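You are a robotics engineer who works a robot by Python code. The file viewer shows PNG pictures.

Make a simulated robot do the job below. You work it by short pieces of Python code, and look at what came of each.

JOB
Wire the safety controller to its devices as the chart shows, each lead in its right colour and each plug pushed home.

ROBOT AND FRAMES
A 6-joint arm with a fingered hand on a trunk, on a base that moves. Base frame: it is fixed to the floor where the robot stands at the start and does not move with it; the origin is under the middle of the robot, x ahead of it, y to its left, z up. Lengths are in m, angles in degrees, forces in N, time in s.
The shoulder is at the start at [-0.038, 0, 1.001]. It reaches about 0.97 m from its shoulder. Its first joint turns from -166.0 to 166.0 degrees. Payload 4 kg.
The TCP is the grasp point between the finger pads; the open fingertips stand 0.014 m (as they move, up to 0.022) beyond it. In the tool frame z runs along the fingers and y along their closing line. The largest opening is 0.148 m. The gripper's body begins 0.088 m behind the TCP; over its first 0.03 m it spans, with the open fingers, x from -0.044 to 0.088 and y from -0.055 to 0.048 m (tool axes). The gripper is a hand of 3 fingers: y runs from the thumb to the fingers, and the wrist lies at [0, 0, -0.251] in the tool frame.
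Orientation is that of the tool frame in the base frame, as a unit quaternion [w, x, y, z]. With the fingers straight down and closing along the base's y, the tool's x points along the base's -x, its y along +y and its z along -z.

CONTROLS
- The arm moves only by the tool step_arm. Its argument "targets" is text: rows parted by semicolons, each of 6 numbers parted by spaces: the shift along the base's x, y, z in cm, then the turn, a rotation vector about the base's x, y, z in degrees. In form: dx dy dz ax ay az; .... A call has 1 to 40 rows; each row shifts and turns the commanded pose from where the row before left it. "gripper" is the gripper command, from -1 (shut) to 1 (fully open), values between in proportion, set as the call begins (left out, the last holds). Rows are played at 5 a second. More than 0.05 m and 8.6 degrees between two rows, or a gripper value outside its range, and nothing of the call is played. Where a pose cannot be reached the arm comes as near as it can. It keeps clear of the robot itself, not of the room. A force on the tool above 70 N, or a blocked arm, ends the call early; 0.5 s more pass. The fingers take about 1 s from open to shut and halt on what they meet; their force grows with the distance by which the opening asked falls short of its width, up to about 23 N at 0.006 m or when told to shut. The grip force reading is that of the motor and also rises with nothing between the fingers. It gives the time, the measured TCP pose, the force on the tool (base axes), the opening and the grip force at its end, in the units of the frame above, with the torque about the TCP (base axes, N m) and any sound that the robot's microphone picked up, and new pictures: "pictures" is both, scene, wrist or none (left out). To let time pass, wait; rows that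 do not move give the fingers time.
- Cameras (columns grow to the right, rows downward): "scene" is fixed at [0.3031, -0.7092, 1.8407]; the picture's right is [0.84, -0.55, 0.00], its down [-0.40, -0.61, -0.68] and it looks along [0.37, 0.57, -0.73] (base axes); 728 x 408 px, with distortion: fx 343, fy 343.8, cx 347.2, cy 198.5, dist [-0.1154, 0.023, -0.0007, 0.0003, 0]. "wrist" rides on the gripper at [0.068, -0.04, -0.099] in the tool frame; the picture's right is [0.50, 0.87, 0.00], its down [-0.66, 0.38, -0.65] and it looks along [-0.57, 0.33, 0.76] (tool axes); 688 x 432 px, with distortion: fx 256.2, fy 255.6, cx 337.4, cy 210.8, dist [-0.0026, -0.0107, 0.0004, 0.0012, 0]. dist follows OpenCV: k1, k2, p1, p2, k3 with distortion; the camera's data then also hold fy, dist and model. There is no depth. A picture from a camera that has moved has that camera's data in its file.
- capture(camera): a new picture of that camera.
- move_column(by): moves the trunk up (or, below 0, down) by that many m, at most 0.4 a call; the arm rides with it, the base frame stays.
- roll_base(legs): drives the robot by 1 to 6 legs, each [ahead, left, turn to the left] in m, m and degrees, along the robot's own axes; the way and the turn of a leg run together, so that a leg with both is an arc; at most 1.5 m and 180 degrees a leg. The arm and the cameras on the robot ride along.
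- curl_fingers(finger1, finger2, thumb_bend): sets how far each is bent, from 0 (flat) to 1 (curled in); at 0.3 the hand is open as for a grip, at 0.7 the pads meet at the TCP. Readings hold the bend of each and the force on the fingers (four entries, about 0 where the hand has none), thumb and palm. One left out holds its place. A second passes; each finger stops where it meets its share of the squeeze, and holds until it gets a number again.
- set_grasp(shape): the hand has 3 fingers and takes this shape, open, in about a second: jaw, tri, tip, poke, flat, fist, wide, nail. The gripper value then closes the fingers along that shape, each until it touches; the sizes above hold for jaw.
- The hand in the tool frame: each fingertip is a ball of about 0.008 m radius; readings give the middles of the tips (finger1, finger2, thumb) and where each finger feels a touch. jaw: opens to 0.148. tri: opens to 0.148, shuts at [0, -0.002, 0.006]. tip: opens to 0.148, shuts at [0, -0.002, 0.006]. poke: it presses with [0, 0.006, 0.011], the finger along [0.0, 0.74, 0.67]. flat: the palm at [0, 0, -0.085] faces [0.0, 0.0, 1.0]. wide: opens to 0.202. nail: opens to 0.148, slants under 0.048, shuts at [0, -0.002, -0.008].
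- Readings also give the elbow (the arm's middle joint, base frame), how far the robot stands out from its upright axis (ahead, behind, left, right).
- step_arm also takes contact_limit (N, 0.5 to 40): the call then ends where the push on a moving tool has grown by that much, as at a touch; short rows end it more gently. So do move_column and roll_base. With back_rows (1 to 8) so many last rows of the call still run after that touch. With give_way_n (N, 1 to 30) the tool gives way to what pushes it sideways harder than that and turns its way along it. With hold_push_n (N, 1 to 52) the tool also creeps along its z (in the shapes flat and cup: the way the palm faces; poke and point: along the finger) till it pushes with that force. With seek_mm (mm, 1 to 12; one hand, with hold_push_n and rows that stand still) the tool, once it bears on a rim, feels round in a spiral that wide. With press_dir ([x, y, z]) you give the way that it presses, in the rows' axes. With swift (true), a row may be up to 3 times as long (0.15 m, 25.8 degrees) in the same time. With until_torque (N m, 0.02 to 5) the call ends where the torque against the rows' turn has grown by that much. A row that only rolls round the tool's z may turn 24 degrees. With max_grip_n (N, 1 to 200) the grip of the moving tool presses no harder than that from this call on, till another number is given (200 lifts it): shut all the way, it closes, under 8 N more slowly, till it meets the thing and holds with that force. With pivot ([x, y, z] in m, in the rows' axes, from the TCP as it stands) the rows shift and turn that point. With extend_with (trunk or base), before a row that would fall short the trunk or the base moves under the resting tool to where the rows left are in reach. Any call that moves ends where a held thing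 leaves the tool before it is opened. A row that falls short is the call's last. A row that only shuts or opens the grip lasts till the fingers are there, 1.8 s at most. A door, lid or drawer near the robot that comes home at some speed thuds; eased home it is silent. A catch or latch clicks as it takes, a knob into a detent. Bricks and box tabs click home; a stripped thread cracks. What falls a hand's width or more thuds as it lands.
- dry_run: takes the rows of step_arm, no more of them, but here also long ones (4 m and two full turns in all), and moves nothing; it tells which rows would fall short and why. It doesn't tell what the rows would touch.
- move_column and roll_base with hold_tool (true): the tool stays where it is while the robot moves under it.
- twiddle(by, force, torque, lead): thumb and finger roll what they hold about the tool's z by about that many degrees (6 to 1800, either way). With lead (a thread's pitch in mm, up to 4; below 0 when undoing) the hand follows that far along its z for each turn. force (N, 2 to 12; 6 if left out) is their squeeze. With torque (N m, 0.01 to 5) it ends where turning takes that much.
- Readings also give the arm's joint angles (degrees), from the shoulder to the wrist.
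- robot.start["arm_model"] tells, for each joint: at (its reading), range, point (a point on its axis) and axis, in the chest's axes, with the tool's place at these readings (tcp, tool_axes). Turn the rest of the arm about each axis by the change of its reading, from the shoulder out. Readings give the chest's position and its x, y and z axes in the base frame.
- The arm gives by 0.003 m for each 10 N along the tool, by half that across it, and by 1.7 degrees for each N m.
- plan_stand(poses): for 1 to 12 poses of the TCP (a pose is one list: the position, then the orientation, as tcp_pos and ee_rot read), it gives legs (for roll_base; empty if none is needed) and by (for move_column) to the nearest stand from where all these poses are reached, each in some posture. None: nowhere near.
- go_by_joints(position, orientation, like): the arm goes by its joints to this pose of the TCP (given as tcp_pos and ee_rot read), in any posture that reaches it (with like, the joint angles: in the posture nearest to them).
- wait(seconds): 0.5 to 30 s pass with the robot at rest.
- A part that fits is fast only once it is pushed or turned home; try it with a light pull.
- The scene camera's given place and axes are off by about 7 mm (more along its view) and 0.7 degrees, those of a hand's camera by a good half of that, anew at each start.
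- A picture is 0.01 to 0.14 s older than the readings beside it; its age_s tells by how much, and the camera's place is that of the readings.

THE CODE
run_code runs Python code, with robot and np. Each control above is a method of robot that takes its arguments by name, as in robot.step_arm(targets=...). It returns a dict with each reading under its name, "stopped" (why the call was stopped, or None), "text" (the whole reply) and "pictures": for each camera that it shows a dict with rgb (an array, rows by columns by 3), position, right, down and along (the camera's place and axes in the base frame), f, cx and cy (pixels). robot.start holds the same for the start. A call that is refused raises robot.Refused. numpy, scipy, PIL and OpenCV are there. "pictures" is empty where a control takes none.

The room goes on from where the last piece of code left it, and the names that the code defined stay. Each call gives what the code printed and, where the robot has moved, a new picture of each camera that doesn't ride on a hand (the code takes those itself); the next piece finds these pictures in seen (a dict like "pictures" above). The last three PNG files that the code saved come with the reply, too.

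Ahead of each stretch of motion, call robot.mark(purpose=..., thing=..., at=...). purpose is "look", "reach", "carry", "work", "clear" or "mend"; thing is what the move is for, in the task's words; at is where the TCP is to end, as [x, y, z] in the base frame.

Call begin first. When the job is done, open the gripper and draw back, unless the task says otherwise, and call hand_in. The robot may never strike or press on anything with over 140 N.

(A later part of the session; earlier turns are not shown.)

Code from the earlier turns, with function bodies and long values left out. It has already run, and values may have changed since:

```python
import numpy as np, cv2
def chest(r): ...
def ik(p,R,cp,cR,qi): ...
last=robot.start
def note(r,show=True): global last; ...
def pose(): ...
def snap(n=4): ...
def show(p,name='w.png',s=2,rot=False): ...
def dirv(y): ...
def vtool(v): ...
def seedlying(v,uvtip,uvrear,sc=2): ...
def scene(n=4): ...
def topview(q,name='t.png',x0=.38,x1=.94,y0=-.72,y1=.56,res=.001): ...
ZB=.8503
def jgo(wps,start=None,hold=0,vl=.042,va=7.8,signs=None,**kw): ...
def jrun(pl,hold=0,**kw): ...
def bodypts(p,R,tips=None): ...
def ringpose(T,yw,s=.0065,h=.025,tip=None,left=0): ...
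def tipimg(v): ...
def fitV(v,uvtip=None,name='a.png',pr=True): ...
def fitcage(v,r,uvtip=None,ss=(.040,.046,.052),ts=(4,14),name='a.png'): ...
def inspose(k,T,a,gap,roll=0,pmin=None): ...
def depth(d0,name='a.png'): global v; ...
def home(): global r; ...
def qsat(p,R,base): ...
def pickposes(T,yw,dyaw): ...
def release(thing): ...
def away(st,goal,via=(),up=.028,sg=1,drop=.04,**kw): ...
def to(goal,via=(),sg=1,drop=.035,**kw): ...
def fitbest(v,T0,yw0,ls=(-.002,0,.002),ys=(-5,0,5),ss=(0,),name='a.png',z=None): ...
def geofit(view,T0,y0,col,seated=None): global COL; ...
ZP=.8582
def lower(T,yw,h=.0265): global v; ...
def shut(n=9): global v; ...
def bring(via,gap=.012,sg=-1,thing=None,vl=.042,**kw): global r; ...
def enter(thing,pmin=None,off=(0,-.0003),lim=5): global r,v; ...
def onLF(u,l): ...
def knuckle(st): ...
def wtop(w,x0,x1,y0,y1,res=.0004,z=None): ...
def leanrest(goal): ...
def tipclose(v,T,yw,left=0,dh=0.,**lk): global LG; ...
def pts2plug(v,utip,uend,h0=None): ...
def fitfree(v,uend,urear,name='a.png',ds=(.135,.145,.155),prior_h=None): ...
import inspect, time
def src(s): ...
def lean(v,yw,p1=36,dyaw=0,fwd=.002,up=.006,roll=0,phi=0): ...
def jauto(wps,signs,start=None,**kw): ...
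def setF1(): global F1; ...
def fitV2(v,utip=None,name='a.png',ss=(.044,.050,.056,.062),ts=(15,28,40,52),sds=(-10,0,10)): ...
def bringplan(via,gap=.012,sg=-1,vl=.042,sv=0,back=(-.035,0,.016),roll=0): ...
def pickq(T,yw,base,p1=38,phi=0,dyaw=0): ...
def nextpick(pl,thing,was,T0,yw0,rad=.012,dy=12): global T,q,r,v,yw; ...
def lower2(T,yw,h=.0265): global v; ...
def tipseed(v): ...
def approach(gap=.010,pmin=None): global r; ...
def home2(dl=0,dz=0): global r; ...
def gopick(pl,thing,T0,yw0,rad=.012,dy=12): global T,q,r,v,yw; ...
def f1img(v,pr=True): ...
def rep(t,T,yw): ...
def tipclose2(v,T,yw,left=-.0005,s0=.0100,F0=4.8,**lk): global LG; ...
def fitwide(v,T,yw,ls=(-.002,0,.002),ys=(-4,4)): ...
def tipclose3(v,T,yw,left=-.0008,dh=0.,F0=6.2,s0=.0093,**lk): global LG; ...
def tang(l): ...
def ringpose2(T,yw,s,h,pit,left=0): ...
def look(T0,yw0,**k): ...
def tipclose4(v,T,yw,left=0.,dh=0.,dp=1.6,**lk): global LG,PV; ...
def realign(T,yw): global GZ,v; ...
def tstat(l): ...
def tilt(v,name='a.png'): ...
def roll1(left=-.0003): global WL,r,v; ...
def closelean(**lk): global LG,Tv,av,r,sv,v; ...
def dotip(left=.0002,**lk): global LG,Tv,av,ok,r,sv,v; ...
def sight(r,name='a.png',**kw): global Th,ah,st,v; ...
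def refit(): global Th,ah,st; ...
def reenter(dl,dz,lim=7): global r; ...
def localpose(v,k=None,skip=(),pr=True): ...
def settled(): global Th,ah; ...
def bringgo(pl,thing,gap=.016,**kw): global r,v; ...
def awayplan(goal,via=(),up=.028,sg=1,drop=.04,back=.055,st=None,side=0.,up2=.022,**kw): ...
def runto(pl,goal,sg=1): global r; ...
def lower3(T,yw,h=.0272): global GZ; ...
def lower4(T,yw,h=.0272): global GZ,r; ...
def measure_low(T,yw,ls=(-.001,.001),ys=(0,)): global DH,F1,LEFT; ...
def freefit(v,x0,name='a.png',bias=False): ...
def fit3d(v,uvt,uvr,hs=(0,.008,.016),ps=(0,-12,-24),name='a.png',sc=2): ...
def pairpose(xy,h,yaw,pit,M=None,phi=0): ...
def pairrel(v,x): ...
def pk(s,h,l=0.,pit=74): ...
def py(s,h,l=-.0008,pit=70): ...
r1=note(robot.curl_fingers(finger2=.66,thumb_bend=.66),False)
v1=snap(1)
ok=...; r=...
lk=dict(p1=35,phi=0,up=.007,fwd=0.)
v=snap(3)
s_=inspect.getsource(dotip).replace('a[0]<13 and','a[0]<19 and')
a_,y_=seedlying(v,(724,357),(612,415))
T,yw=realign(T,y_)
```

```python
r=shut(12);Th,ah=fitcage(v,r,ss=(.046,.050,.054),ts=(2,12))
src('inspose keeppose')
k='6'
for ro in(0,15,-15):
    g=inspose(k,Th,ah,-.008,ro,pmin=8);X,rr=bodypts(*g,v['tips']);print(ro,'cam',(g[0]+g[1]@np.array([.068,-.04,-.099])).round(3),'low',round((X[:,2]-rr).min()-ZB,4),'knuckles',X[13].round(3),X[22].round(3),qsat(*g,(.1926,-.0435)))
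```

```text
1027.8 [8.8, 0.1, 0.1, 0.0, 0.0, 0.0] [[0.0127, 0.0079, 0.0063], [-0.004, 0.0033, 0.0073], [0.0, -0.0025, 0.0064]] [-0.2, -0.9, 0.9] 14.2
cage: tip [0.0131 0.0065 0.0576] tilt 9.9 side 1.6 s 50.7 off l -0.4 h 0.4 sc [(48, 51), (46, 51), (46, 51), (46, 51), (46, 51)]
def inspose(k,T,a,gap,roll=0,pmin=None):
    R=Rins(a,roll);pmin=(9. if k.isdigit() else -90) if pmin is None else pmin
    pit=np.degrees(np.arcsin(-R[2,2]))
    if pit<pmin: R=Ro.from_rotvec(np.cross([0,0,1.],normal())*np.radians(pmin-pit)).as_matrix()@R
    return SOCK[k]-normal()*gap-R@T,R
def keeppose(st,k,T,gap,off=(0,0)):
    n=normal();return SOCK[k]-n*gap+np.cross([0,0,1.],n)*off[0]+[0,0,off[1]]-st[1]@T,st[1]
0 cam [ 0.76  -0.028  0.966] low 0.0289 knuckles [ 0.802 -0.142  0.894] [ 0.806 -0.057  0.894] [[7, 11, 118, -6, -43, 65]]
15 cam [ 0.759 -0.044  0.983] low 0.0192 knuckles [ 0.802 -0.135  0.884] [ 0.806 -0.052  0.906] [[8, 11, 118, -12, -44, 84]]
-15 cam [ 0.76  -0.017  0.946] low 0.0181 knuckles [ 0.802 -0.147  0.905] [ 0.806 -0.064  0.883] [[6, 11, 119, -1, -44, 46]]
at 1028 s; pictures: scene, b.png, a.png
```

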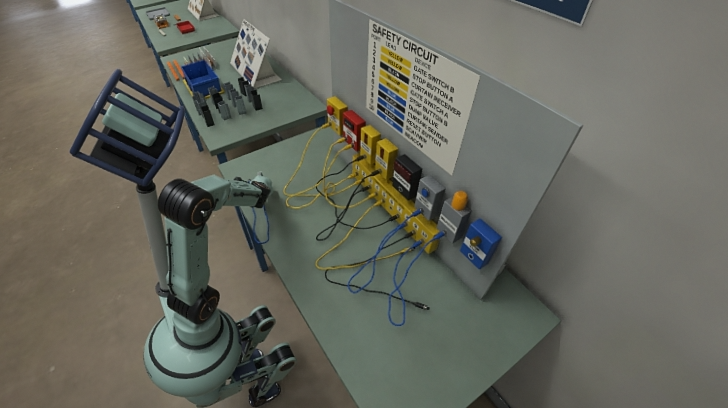

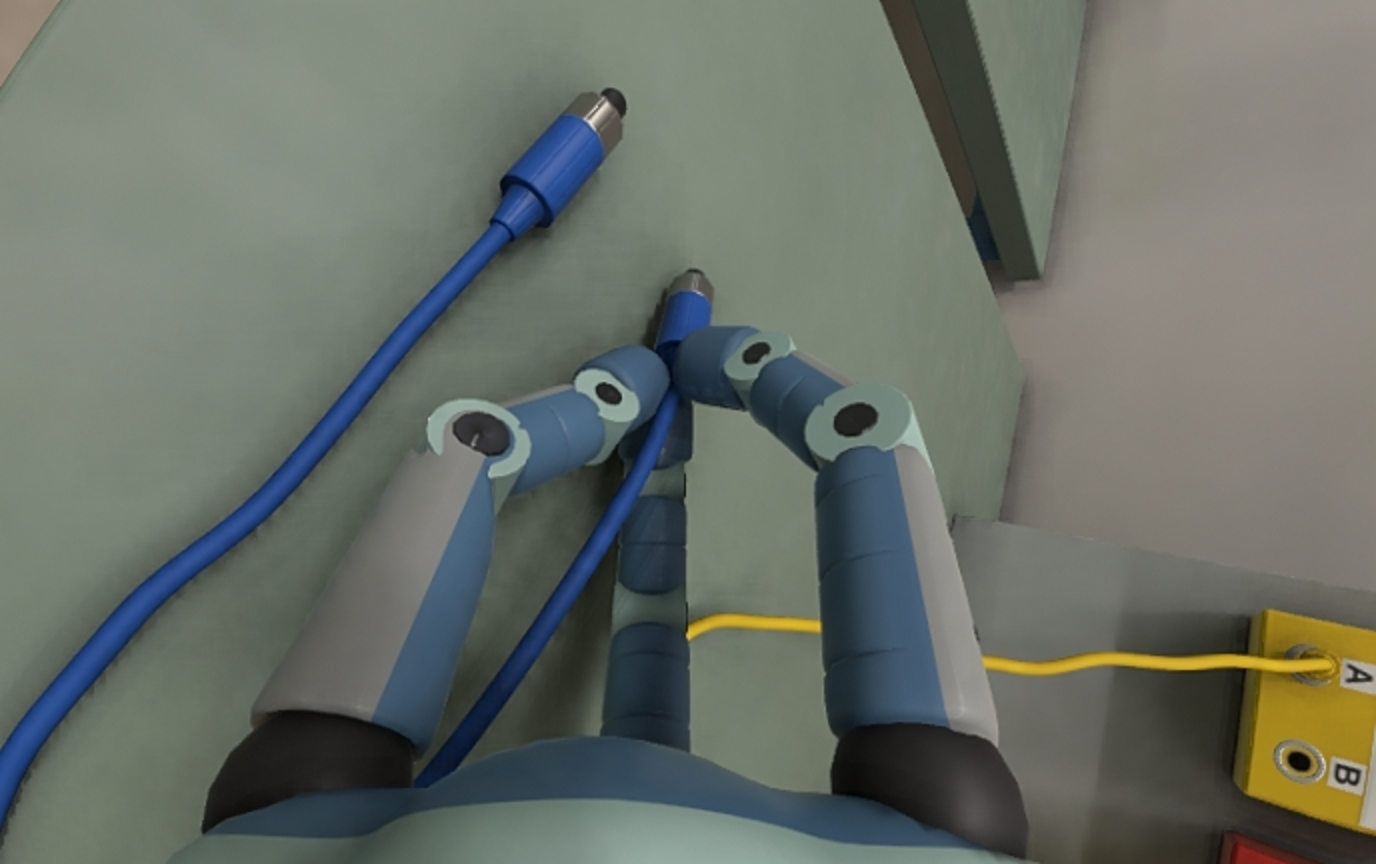

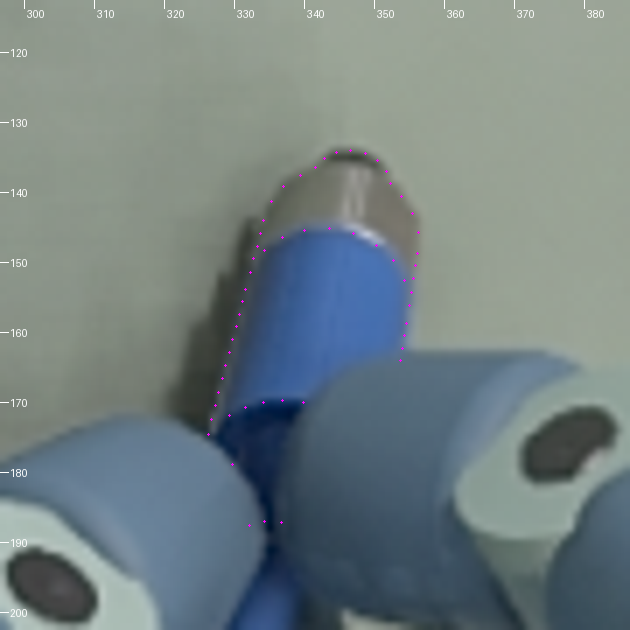

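```python
_inspose=inspose;ROLL=15.
def inspose(k,T,a,gap,roll=0,pmin=None): return _inspose(k,T,a,gap,roll+ROLL,pmin)
k='6';p,R=vtool(v)
pl=bringplan([list(p+[0.002,-.008,.045]),[0.585,0.17,0.995],[0.60,-0.03,1.0],[0.68,-0.112,0.975]],gap=.016,vl=.045,back=(-.035,-.006,.018))
print([np.round(x[0],3).tolist() for x in pl[0]])
```

```text
rows 19 q end [  9.   8. 123. -12. -46.  84.] J4 [91, 81, 72, 66, 64, 64, 64, 64, 63, 58, 50, 42, 33, 23, 14, 4, -4, -12, -12] J5 [22, 18, 13, 9, 6, 2, -2, -6, -9, -13, -16, -20, -25, -30, -34, -39, -43, -47, -46] J6 range -60.0 84.0 pitch [35, 35, 35, 34, 31, 29, 27, 26, 25, 23, 21, 19, 17, 15, 14, 12, 11, 9, 10]
max x [0.609, 0.606, 0.602, 0.6, 0.603, 0.606, 0.609, 0.612, 0.615, 0.618, 0.621, 0.633, 0.657, 0.686, 0.719, 0.755, 0.79, 0.824, 0.843] 
lowest mm [29, 58, 80, 96, 110, 119, 122, 122, 121, 121, 119, 115, 108, 98, 85, 64, 41, 22, 19]
[[0.573, 0.317, 0.895], [0.575, 0.294, 0.925], [0.578, 0.262, 0.946], [0.58, 0.229, 0.964], [0.583, 0.197, 0.98], [0.585, 0.165, 0.991], [0.588, 0.132, 0.996], [0.59, 0.098, 0.997], [0.593, 0.064, 0.998], [0.595, 0.031, 0.998], [0.599, -0.003, 0.999], [0.612, -0.035, 0.996], [0.635, -0.066, 0.989], [0.665, -0.093, 0.979], [0.698, -0.107, 0.965], [0.735, -0.108, 0.947], [0.77, -0.104, 0.929], [0.804, -0.1, 0.914], [0.823, -0.1, 0.912]]
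at 1028 s; pictures: scene
```

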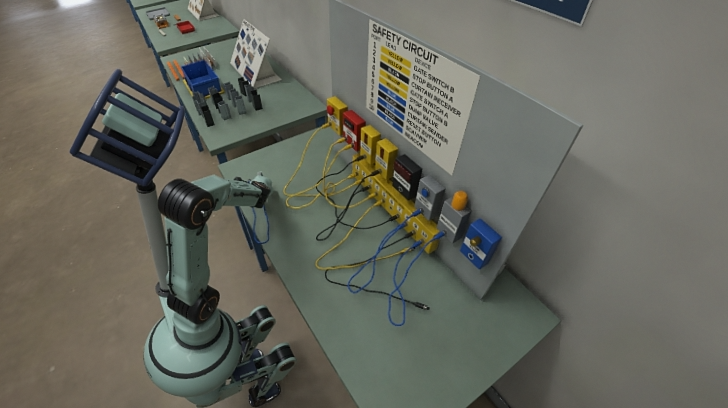

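```python
e=bringgo(pl,'blue lead to port 6');q=scene();topview(q,'t.png')
```

```text
moved | t 1032.1 None err mm 0.7 deg 0.4 q [9.1, 8.6, 0.0, 122.6, -13.2, -45.8, 84.9] F [0.7, -0.5, 0.2] ff [6.6, 0.1, 0.0, 0.0, 0.0, 0.0] []
tip tool [0.0126 0.0062 0.0591] uv [345.9 138.7] tilt 9.3 side 1.7 s 0.0520 pinch-axis l -0.2 h 1.0 sc 49.6 53 bias [-0.01]
holes ['6', 'scanner'] shift [-1.1  0.1  0.7] [-0.02 -0.01 -0.  ] maxres 1.1
ring shift mm [0.05 0.05 0.03] pts [48, 40] score 237
nose rel. hole: in -15.0 left -1.1 up -0.6 mm; axis left 0.6 up -0.7 deg
at 1032 s; pictures: scene, b.png, a.png, t.png
```

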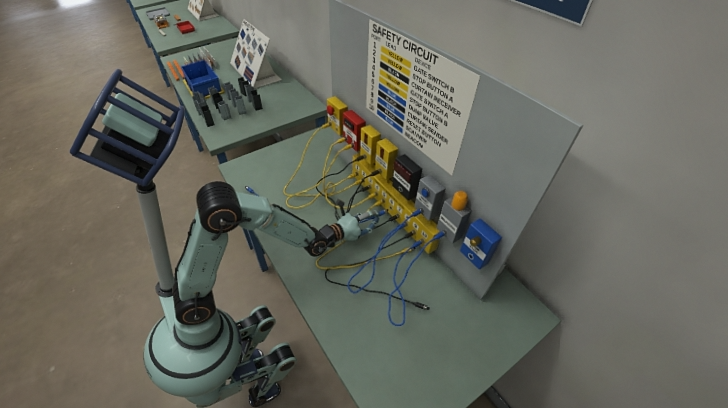

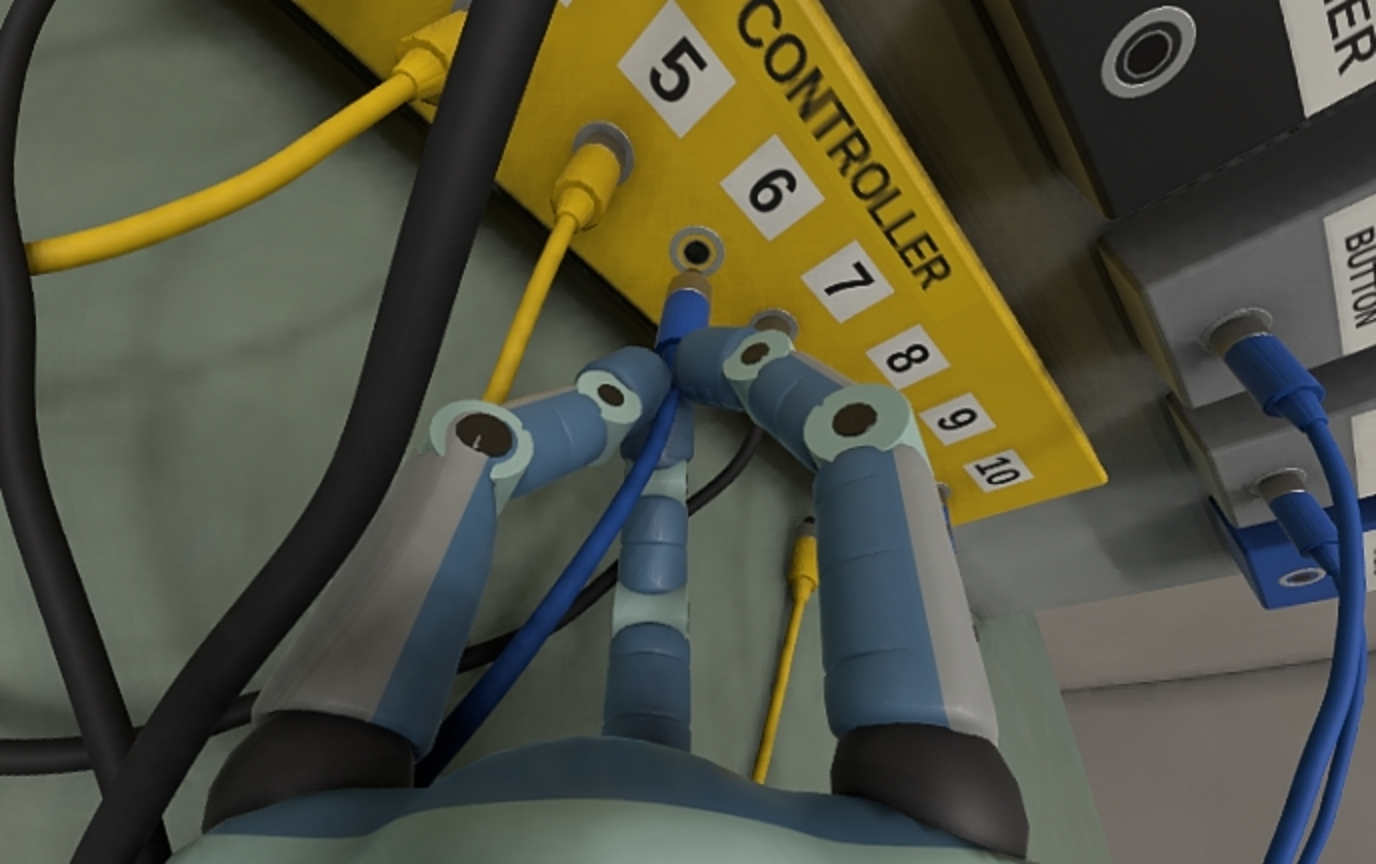

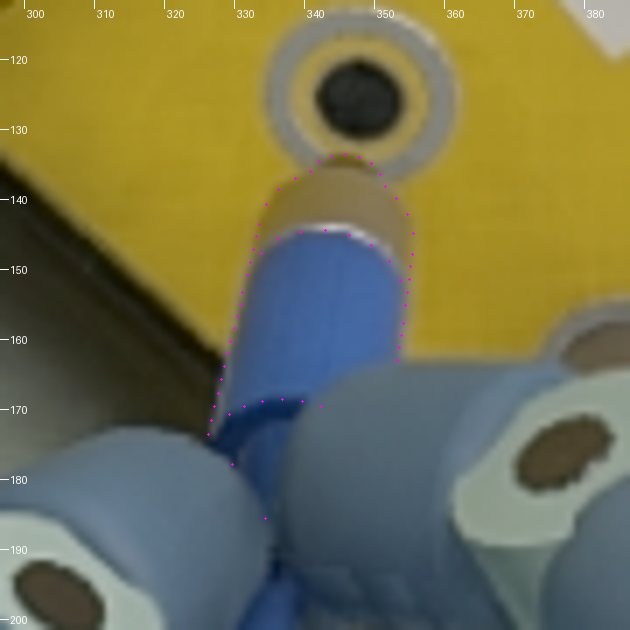

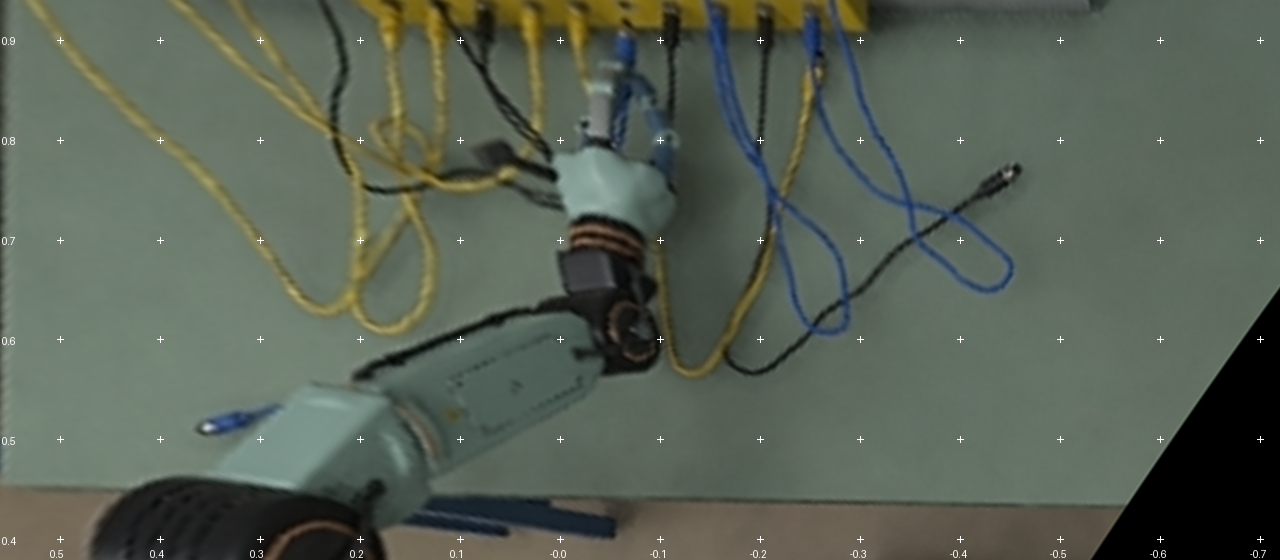

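```python
x_=enter('blue lead into port 6',8,off=(0,-.0001),lim=6)
```

```text
push 1 | t 1034.3 stop True F [-0.3, 0.3, 1.1] ff [7.4, 0.0, 0.0, 0.0, 0.1, 0.0] []
holes ['scanner'] shift [-0.8 -1.1  0.4] [ 0.01 -0.02 -0.01] maxres 1.1
nose rel. hole: in 3.3 left 0.5 up 0.3 mm; axis left -0.0 up 0.1 deg
in socket: depth 3.8 left -0.2 up 0.0 mm, axis left -0.2 up -0.4, sc 39.6 n 45
   f1 s 52.5 left -1.7 up 9.0  to face 48.6
   f2 s 54.0 left -1.9 up -6.5  to face 50.3
   th s 54.8 left 5.1 up -5.8  to face 51.0
at 1034 s; pictures: scene, a.png
```

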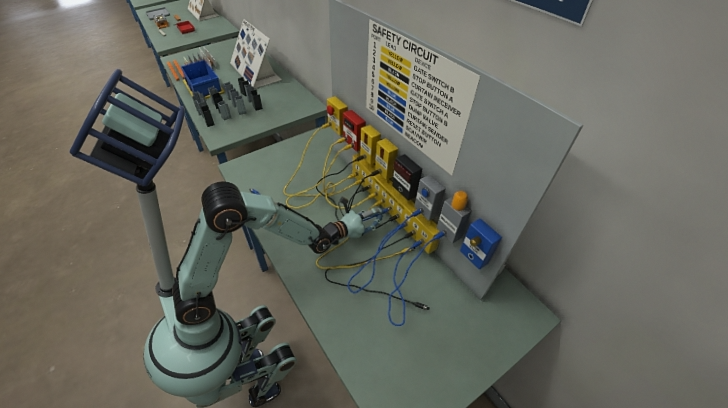

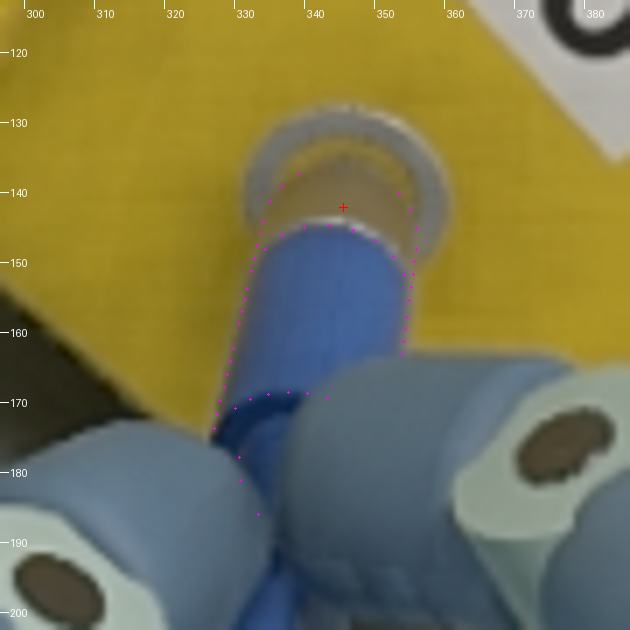

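```python
ok=home2(0,0)
if ok:
    r=release('blue lead in port 6');q=scene();topview(q,'t.png');v=snap(3);show(v,'b.png')
```

```text
push 2 | t 1035.6 stop False F [-12.6, 0.4, 0.4] ff [10.1, 0.1, 0.1, 0.0, 0.0, 0.0] ['heard: snap']
pull -9.5 mm [4.1, 0.2, 0.6] [6.8, 0.0, 0.0, 0.1, 0.0, 0.0]
holes ['scanner'] shift [-0.   0.5  1.1] [-0.01 -0.01  0.  ] maxres 1.1
nose rel. hole: in 8.4 left 0.1 up 0.2 mm; axis left -0.1 up -0.0 deg
in socket: depth 8.7 left -0.2 up 0.0 mm, axis left -0.0 up -1.0, sc 37.7 n 38
   f1 s 52.4 left -2.0 up 8.6  to face 43.6
   f2 s 54.0 left -2.6 up -7.4  to face 45.4
   th s 54.6 left 4.8 up -6.2  to face 46.0
HOLDS
opened [0.57, 0.66, 0.65] [1.0, -0.8, 1.7] [0.0, 0.0, 0.1, 0.0, 0.1, 0.0]
at 1038 s; pictures: scene, a.png, t.png, b.png
```

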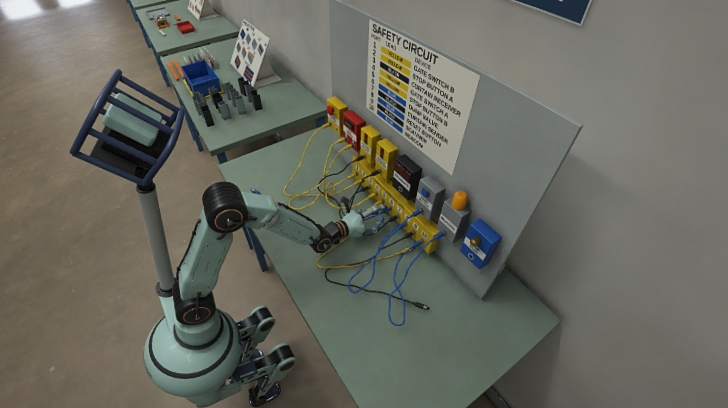

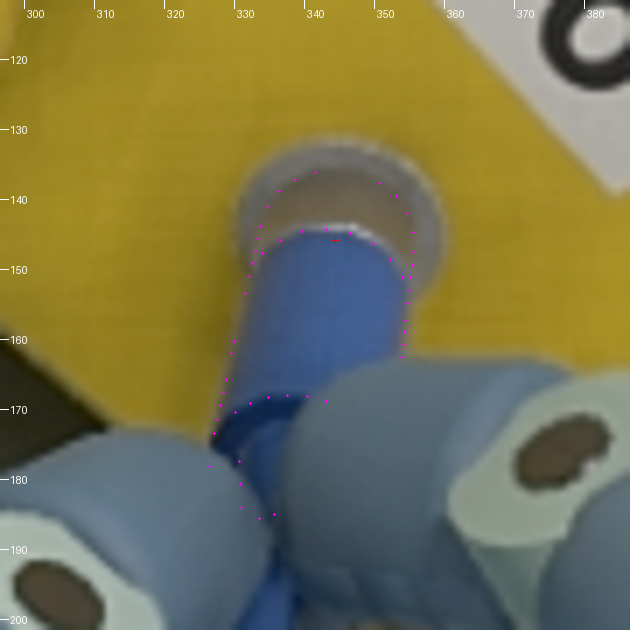

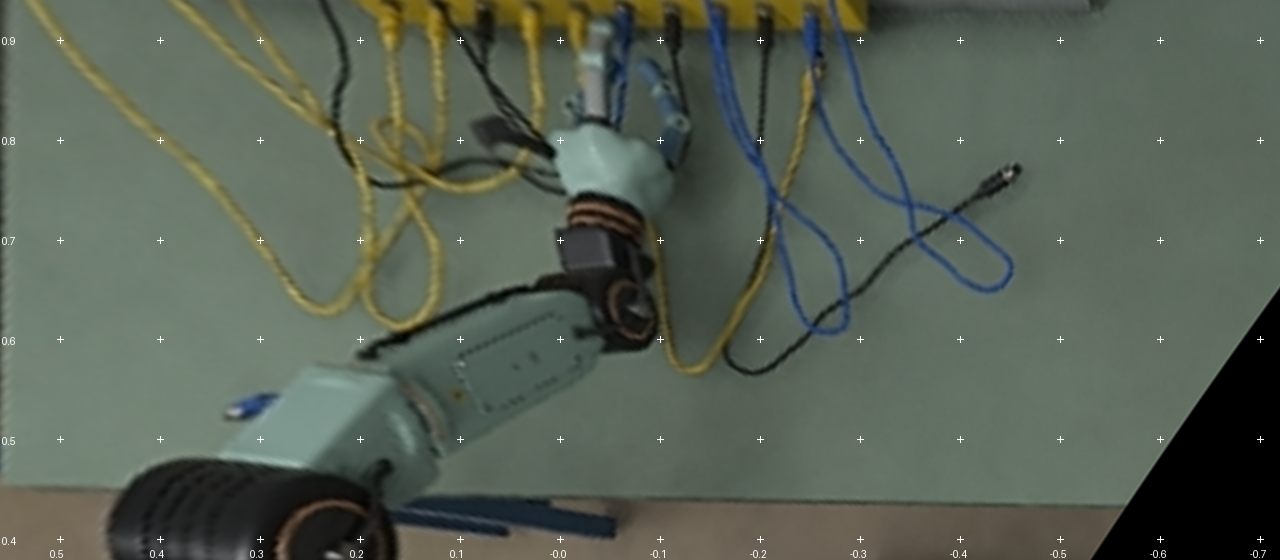

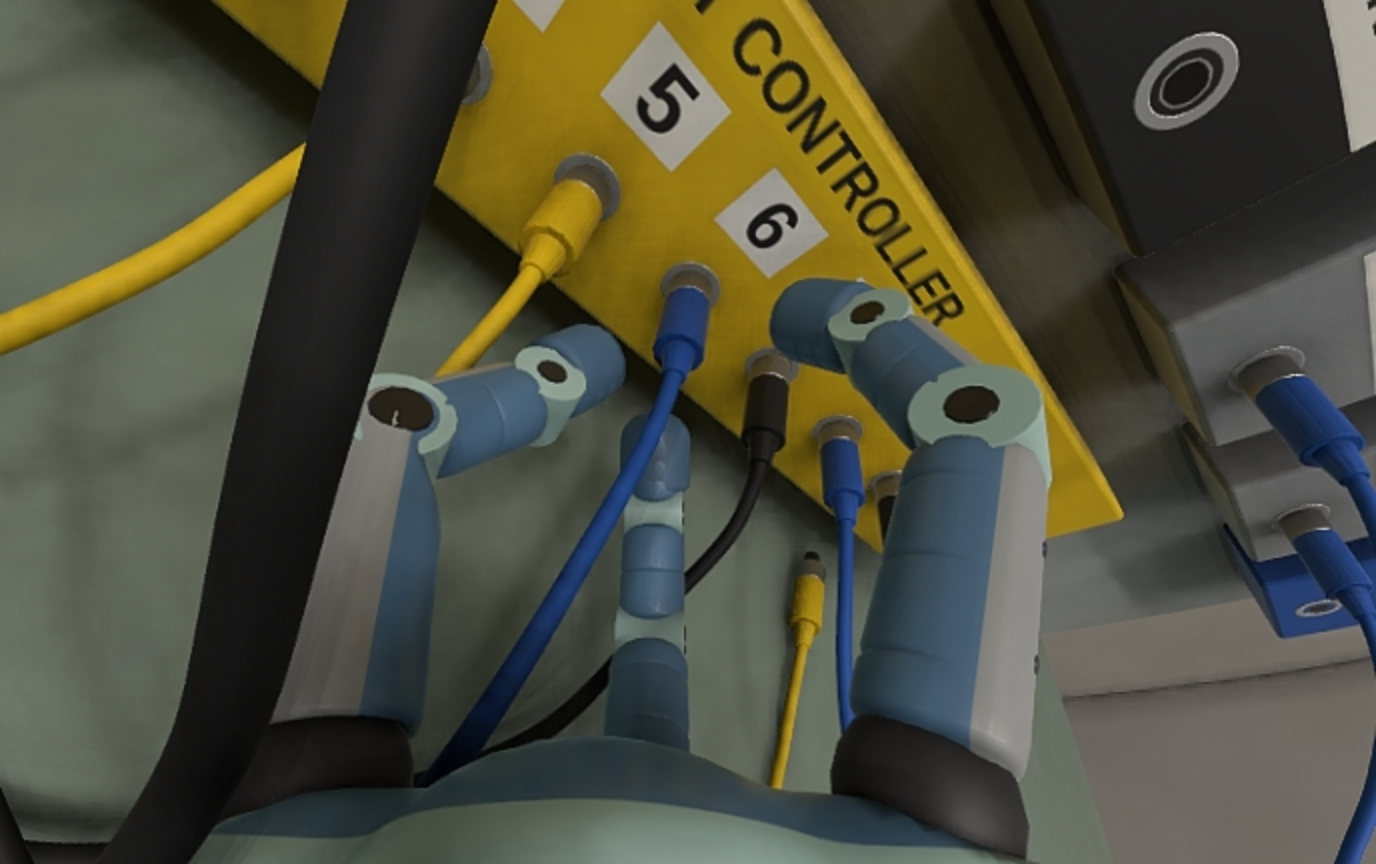

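```python
ROLL=0.
T0=np.array([.776,-.46,ZP]);yw0=-37.
def leanq(T0,yw0,b,p1,phi):
    g=ringpose(T0,yw0,.0036,.017);W=lean(g,yw0,p1,phi=phi,up=.007,fwd=0.)[0]
    cp,cR=chest(last);d=np.r_[np.array(b)-np.array(last['robot x, y, heading'][:2]),0];q_=np.array([x for x in qsat(*g,b) if x[4]>0][0],float);out=[]
    for w in [g]+W:
        q_,e=ik(w[0],w[1],cp+d,cR,q_);out.append(q_.copy())
    out=np.array(out);return 'J4 %s J5 %s J6 %s'%tuple(out[:,j].round().astype(int).tolist() for j in(3,4,5))
for by in(-.0435,-.2,-.3):
    for ph in(0,-8,8): print(by,ph,leanq(T0,yw0,(.195,by),35,ph))
for by in(-.0435,-.2,-.3):
    b=(.195,by);print(by,'B2b',pickq(np.array([.525,.335]),115,b,35,0),'stopB',qsat(*inspose('stopB',Th,ah,-.008),b),'Y1',pickq(np.array([.53,-.04]),-80,b,35,-15))
```

```text
-0.0435 0 J4 [9, 9, 10, 11, 13, 16, 25, 80, 141] J5 [79, 72, 60, 48, 36, 25, 14, 5, 6] J6 [59, 58, 57, 56, 54, 50, 42, -13, -74]
-0.0435 -8 J4 [9, 8, 7, 6, 5, 3, -3, -57, -110] J5 [79, 72, 60, 48, 36, 25, 13, 3, 4] J6 [59, 58, 58, 59, 59, 61, 66, 119, 172]
-0.0435 8 J4 [9, 10, 12, 15, 20, 29, 47, 92, 120] J5 [79, 72, 60, 48, 37, 26, 17, 11, 12] J6 [59, 58, 56, 53, 49, 41, 24, -20, -47]
-0.2 0 J4 [5, 4, 1, -2, -8, -19, -45, -96, -96] J5 [67, 62, 52, 41, 31, 22, 14, 13, 15] J6 [72, 72, 74, 77, 83, 94, 121, 172, 172]
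-0.2 -8 J4 [5, 3, -1, -7, -16, -30, -55, -88, -101] J5 [67, 62, 52, 43, 34, 25, 20, 20, 22] J6 [72, 73, 76, 81, 89, 103, 127, 160, 172]
-0.2 8 J4 [5, 4, 4, 3, 1, -4, -24, 58, 38] J5 [67, 62, 51, 40, 29, 19, 8, -7, -12] J6 [72, 72, 72, 74, 76, 82, 103, 23, 43]
-0.3 0 J4 [1, -1, -6, -13, -24, -40, -63, -88, -89] J5 [64, 60, 51, 42, 34, 28, 25, 26, 28] J6 [84, 85, 90, 96, 107, 123, 146, 171, 172]
-0.3 -8 J4 [1, -2, -8, -17, -29, -45, -64, -83, -92] J5 [64, 60, 52, 44, 38, 33, 31, 33, 35] J6 [84, 86, 91, 99, 110, 125, 144, 163, 171]
-0.3 8 J4 [1, -1, -4, -9, -17, -33, -63, -85, -85] J5 [64, 59, 49, 40, 30, 22, 18, 19, 21] J6 [84, 85, 88, 93, 102, 119, 149, 172, 172]
-0.0435 B2b ([[-44, 9, 95, -3, 64, -10]], [[-20, 11, 105, 55, 70, -65], [-20, 11, 105, -125, -70, 115]]) stopB [[-41, 18, 88, 69, -48, -4]] Y1 ([[-15, -14, 121, -12, 61, 161]], [[-40, 8, 115, -46, 94, -167], [-40, 8, 115, 134, -94, 13]])
-0.2 B2b ([[-56, 29, 66, -6, 74, 1]], [[-36, 22, 90, 56, 60, -51], [-36, 22, 90, -124, -60, 129]]) stopB [[-52, 38, 56, -98, 56, 158], [-52, 38, 56, 82, -56, -22]] Y1 ([], [[-54, 24, 92, -39, 107, -163], [-54, 24, 92, 141, -107, 17]])
-0.3 B2b ([[-61, 52, 24, -6, 93, 4]], [[-44, 32, 73, -128, -58, 140], [-44, 32, 73, 52, 58, -40]]) stopB [] Y1 ([[-50, 8, 98, -17, 71, -164]], [])
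at 1038 s; pictures: none, as the robot has not moved
```

```python
COL='black';goal=ringpose(T0,yw0,s=.009,h=.05)
pl=awayplan(goal,via=[[0.70,-0.14,1.02],[0.665,-0.27,1.04],[0.70,-0.40,1.02]],drop=.06,back=.06,up=.028,up2=.022,side=-.008)
```

```text
rows 16 q end [39. 38. 40.  9. 85. 59.] J4 [-12, -11, -9, -7, -7, -7, -7, -5, -3, -1, 1, 2, 4, 6, 8, 9] J5 [-42, -34, -25, -16, -7, 2, 11, 20, 29, 38, 47, 56, 65, 73, 81, 85] J6 range 59.0 85.0 pitch [9, 13, 17, 21, 24, 28, 32, 37, 42, 48, 54, 59, 66, 73, 79, 82]
max x [0.863, 0.834, 0.802, 0.771, 0.744, 0.727, 0.717, 0.71, 0.71, 0.721, 0.745, 0.769, 0.794, 0.813, 0.824, 0.828] 
lowest mm [35, 61, 85, 111, 134, 149, 156, 162, 164, 160, 154, 140, 115, 83, 50, 33]
[[0.839, -0.099, 0.93], [0.808, -0.104, 0.952], [0.774, -0.112, 0.971], [0.74, -0.124, 0.992], [0.712, -0.142, 1.012], [0.693, -0.17, 1.024], [0.682, -0.207, 1.03], [0.673, -0.246, 1.036], [0.672, -0.284, 1.036], [0.679, -0.323, 1.032], [0.69, -0.363, 1.025], [0.703, -0.395, 1.011], [0.719, -0.416, 0.986], [0.731, -0.426, 0.953], [0.734, -0.429, 0.919], [0.734, -0.429, 0.901]]
at 1038 s; pictures: scene
```

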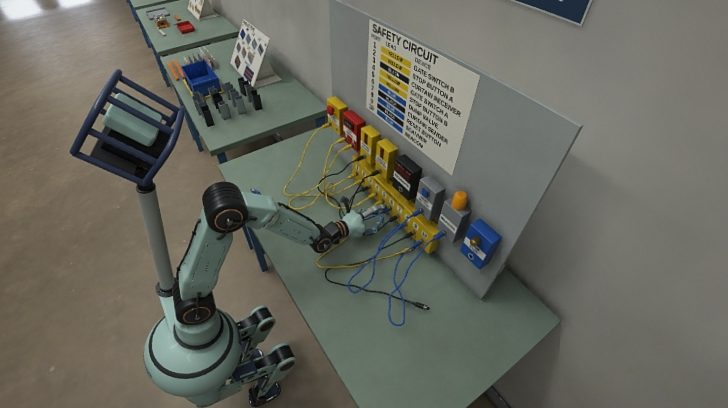

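```python
robot.mark(purpose='reach',thing='black lead of port 9',at=list(map(float,goal[0])))
r=runto(pl,goal);setF1();v=snap(3);show(v,'b.png');q=scene();topview(q,'t.png')
```

```text
moved | t 1042.5 None err mm 2.7 deg 0.2 q [38.9, 36.7, 0.0, 41.4, 8.6, 83.9, 59.2] F [-0.6, 0.0, 0.8] ff [0.0, 0.1, 0.1, 0.0, 0.0, 0.0] []
at 1043 s; pictures: scene, b.png, t.png
```

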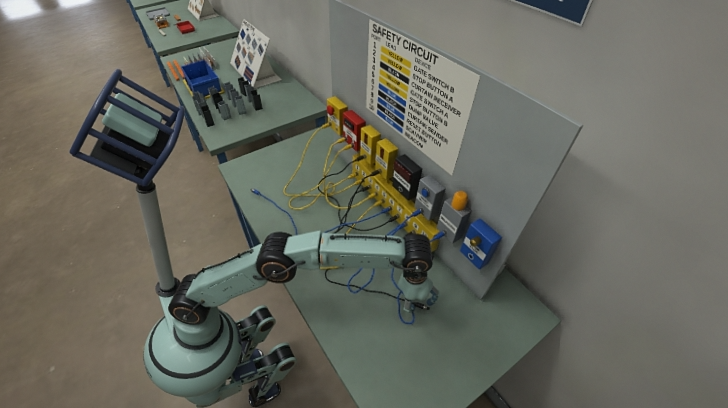

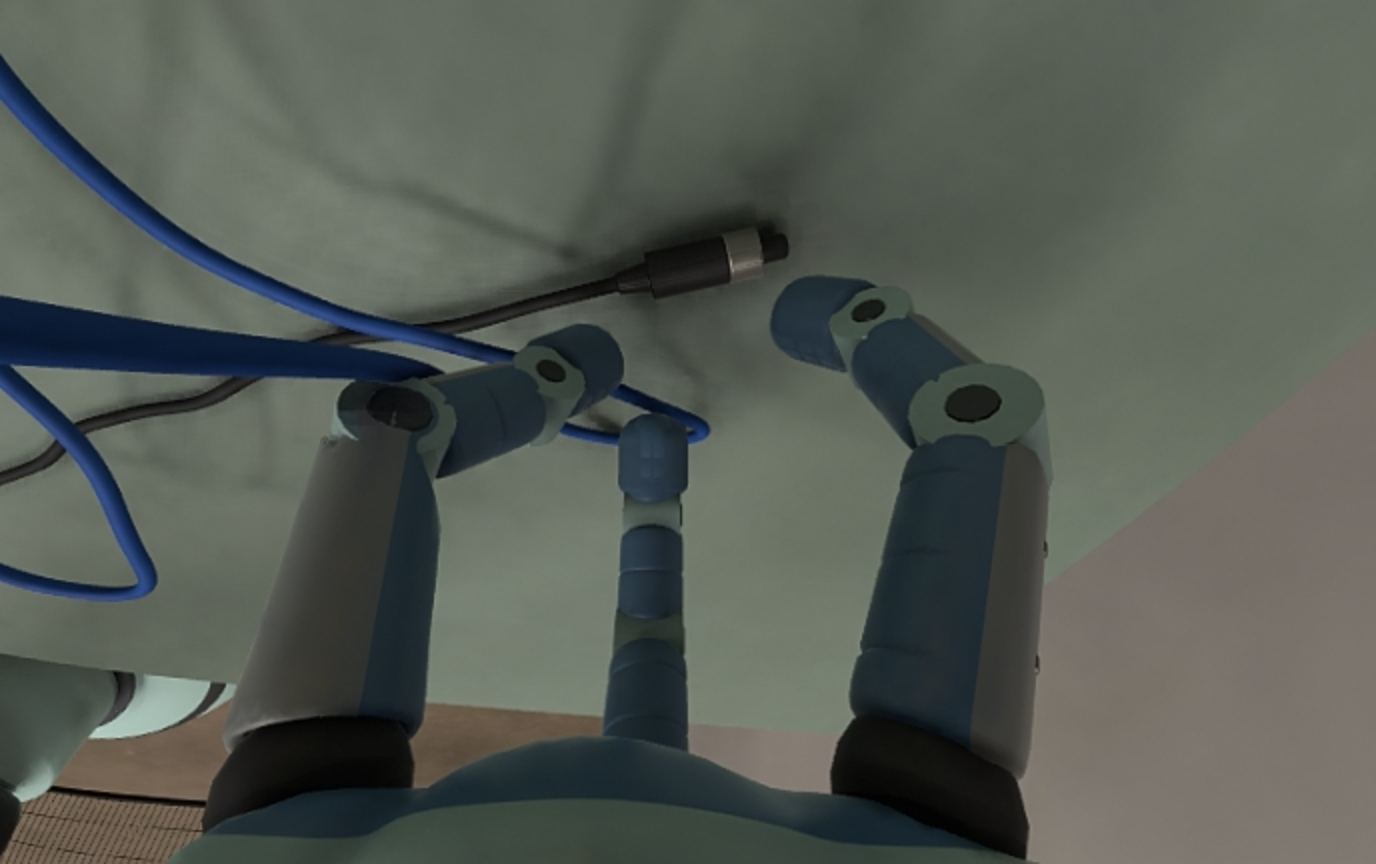

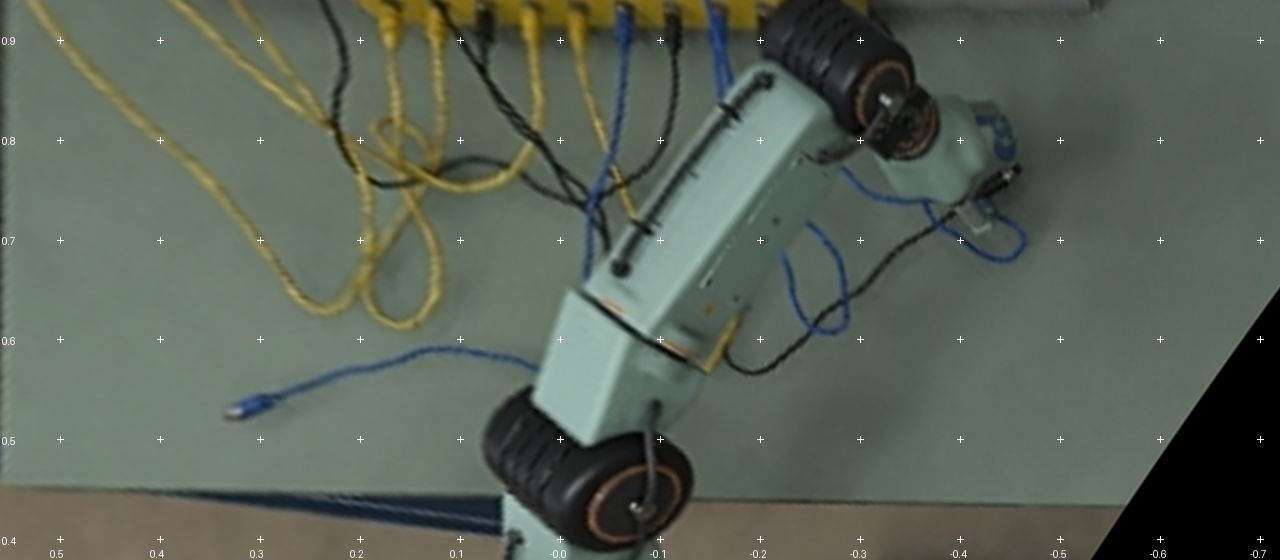

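```python
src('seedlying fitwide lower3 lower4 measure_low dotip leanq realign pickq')
v=snap(3);show(v,'b.png')
print(pose())
```

```text
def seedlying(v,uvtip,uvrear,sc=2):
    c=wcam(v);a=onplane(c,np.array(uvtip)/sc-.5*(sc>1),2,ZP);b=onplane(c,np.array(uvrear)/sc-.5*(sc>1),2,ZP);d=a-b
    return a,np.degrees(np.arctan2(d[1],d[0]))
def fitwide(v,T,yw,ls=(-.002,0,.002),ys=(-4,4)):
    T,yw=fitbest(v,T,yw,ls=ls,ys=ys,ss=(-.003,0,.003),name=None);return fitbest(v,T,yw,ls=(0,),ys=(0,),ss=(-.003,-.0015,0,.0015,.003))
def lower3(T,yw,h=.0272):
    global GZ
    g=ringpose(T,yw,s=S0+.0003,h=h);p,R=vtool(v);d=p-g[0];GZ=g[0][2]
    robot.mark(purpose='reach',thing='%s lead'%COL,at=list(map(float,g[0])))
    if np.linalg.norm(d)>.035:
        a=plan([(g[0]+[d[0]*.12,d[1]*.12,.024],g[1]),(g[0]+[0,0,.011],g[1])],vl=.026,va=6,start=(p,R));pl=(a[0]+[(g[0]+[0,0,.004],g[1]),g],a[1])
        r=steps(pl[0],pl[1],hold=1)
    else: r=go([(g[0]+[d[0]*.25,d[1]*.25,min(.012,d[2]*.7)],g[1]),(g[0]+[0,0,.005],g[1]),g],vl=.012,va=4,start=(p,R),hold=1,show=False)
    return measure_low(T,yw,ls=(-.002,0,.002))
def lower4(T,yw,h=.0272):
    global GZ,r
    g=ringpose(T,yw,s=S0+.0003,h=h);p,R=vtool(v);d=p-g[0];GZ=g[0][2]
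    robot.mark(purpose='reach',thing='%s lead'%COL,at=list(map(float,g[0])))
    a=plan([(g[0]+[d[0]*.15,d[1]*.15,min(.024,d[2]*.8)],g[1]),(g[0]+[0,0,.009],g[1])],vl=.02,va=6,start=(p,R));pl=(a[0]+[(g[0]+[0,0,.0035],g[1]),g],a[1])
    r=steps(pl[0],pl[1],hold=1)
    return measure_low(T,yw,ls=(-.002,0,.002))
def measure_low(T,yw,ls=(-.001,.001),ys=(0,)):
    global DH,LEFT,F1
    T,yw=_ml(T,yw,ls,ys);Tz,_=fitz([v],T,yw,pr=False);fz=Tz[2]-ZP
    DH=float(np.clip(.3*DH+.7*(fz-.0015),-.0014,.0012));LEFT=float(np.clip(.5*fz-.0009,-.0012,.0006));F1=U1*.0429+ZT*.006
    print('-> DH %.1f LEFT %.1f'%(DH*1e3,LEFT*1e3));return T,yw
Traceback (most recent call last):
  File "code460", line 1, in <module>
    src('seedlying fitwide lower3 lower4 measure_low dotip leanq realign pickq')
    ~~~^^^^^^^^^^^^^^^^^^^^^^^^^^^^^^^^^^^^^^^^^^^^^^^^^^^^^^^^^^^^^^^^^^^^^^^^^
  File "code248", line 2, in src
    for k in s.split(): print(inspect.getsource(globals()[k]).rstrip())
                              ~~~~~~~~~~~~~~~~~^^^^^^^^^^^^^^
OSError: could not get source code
at 1043 s; pictures: none, as the robot has not moved
```

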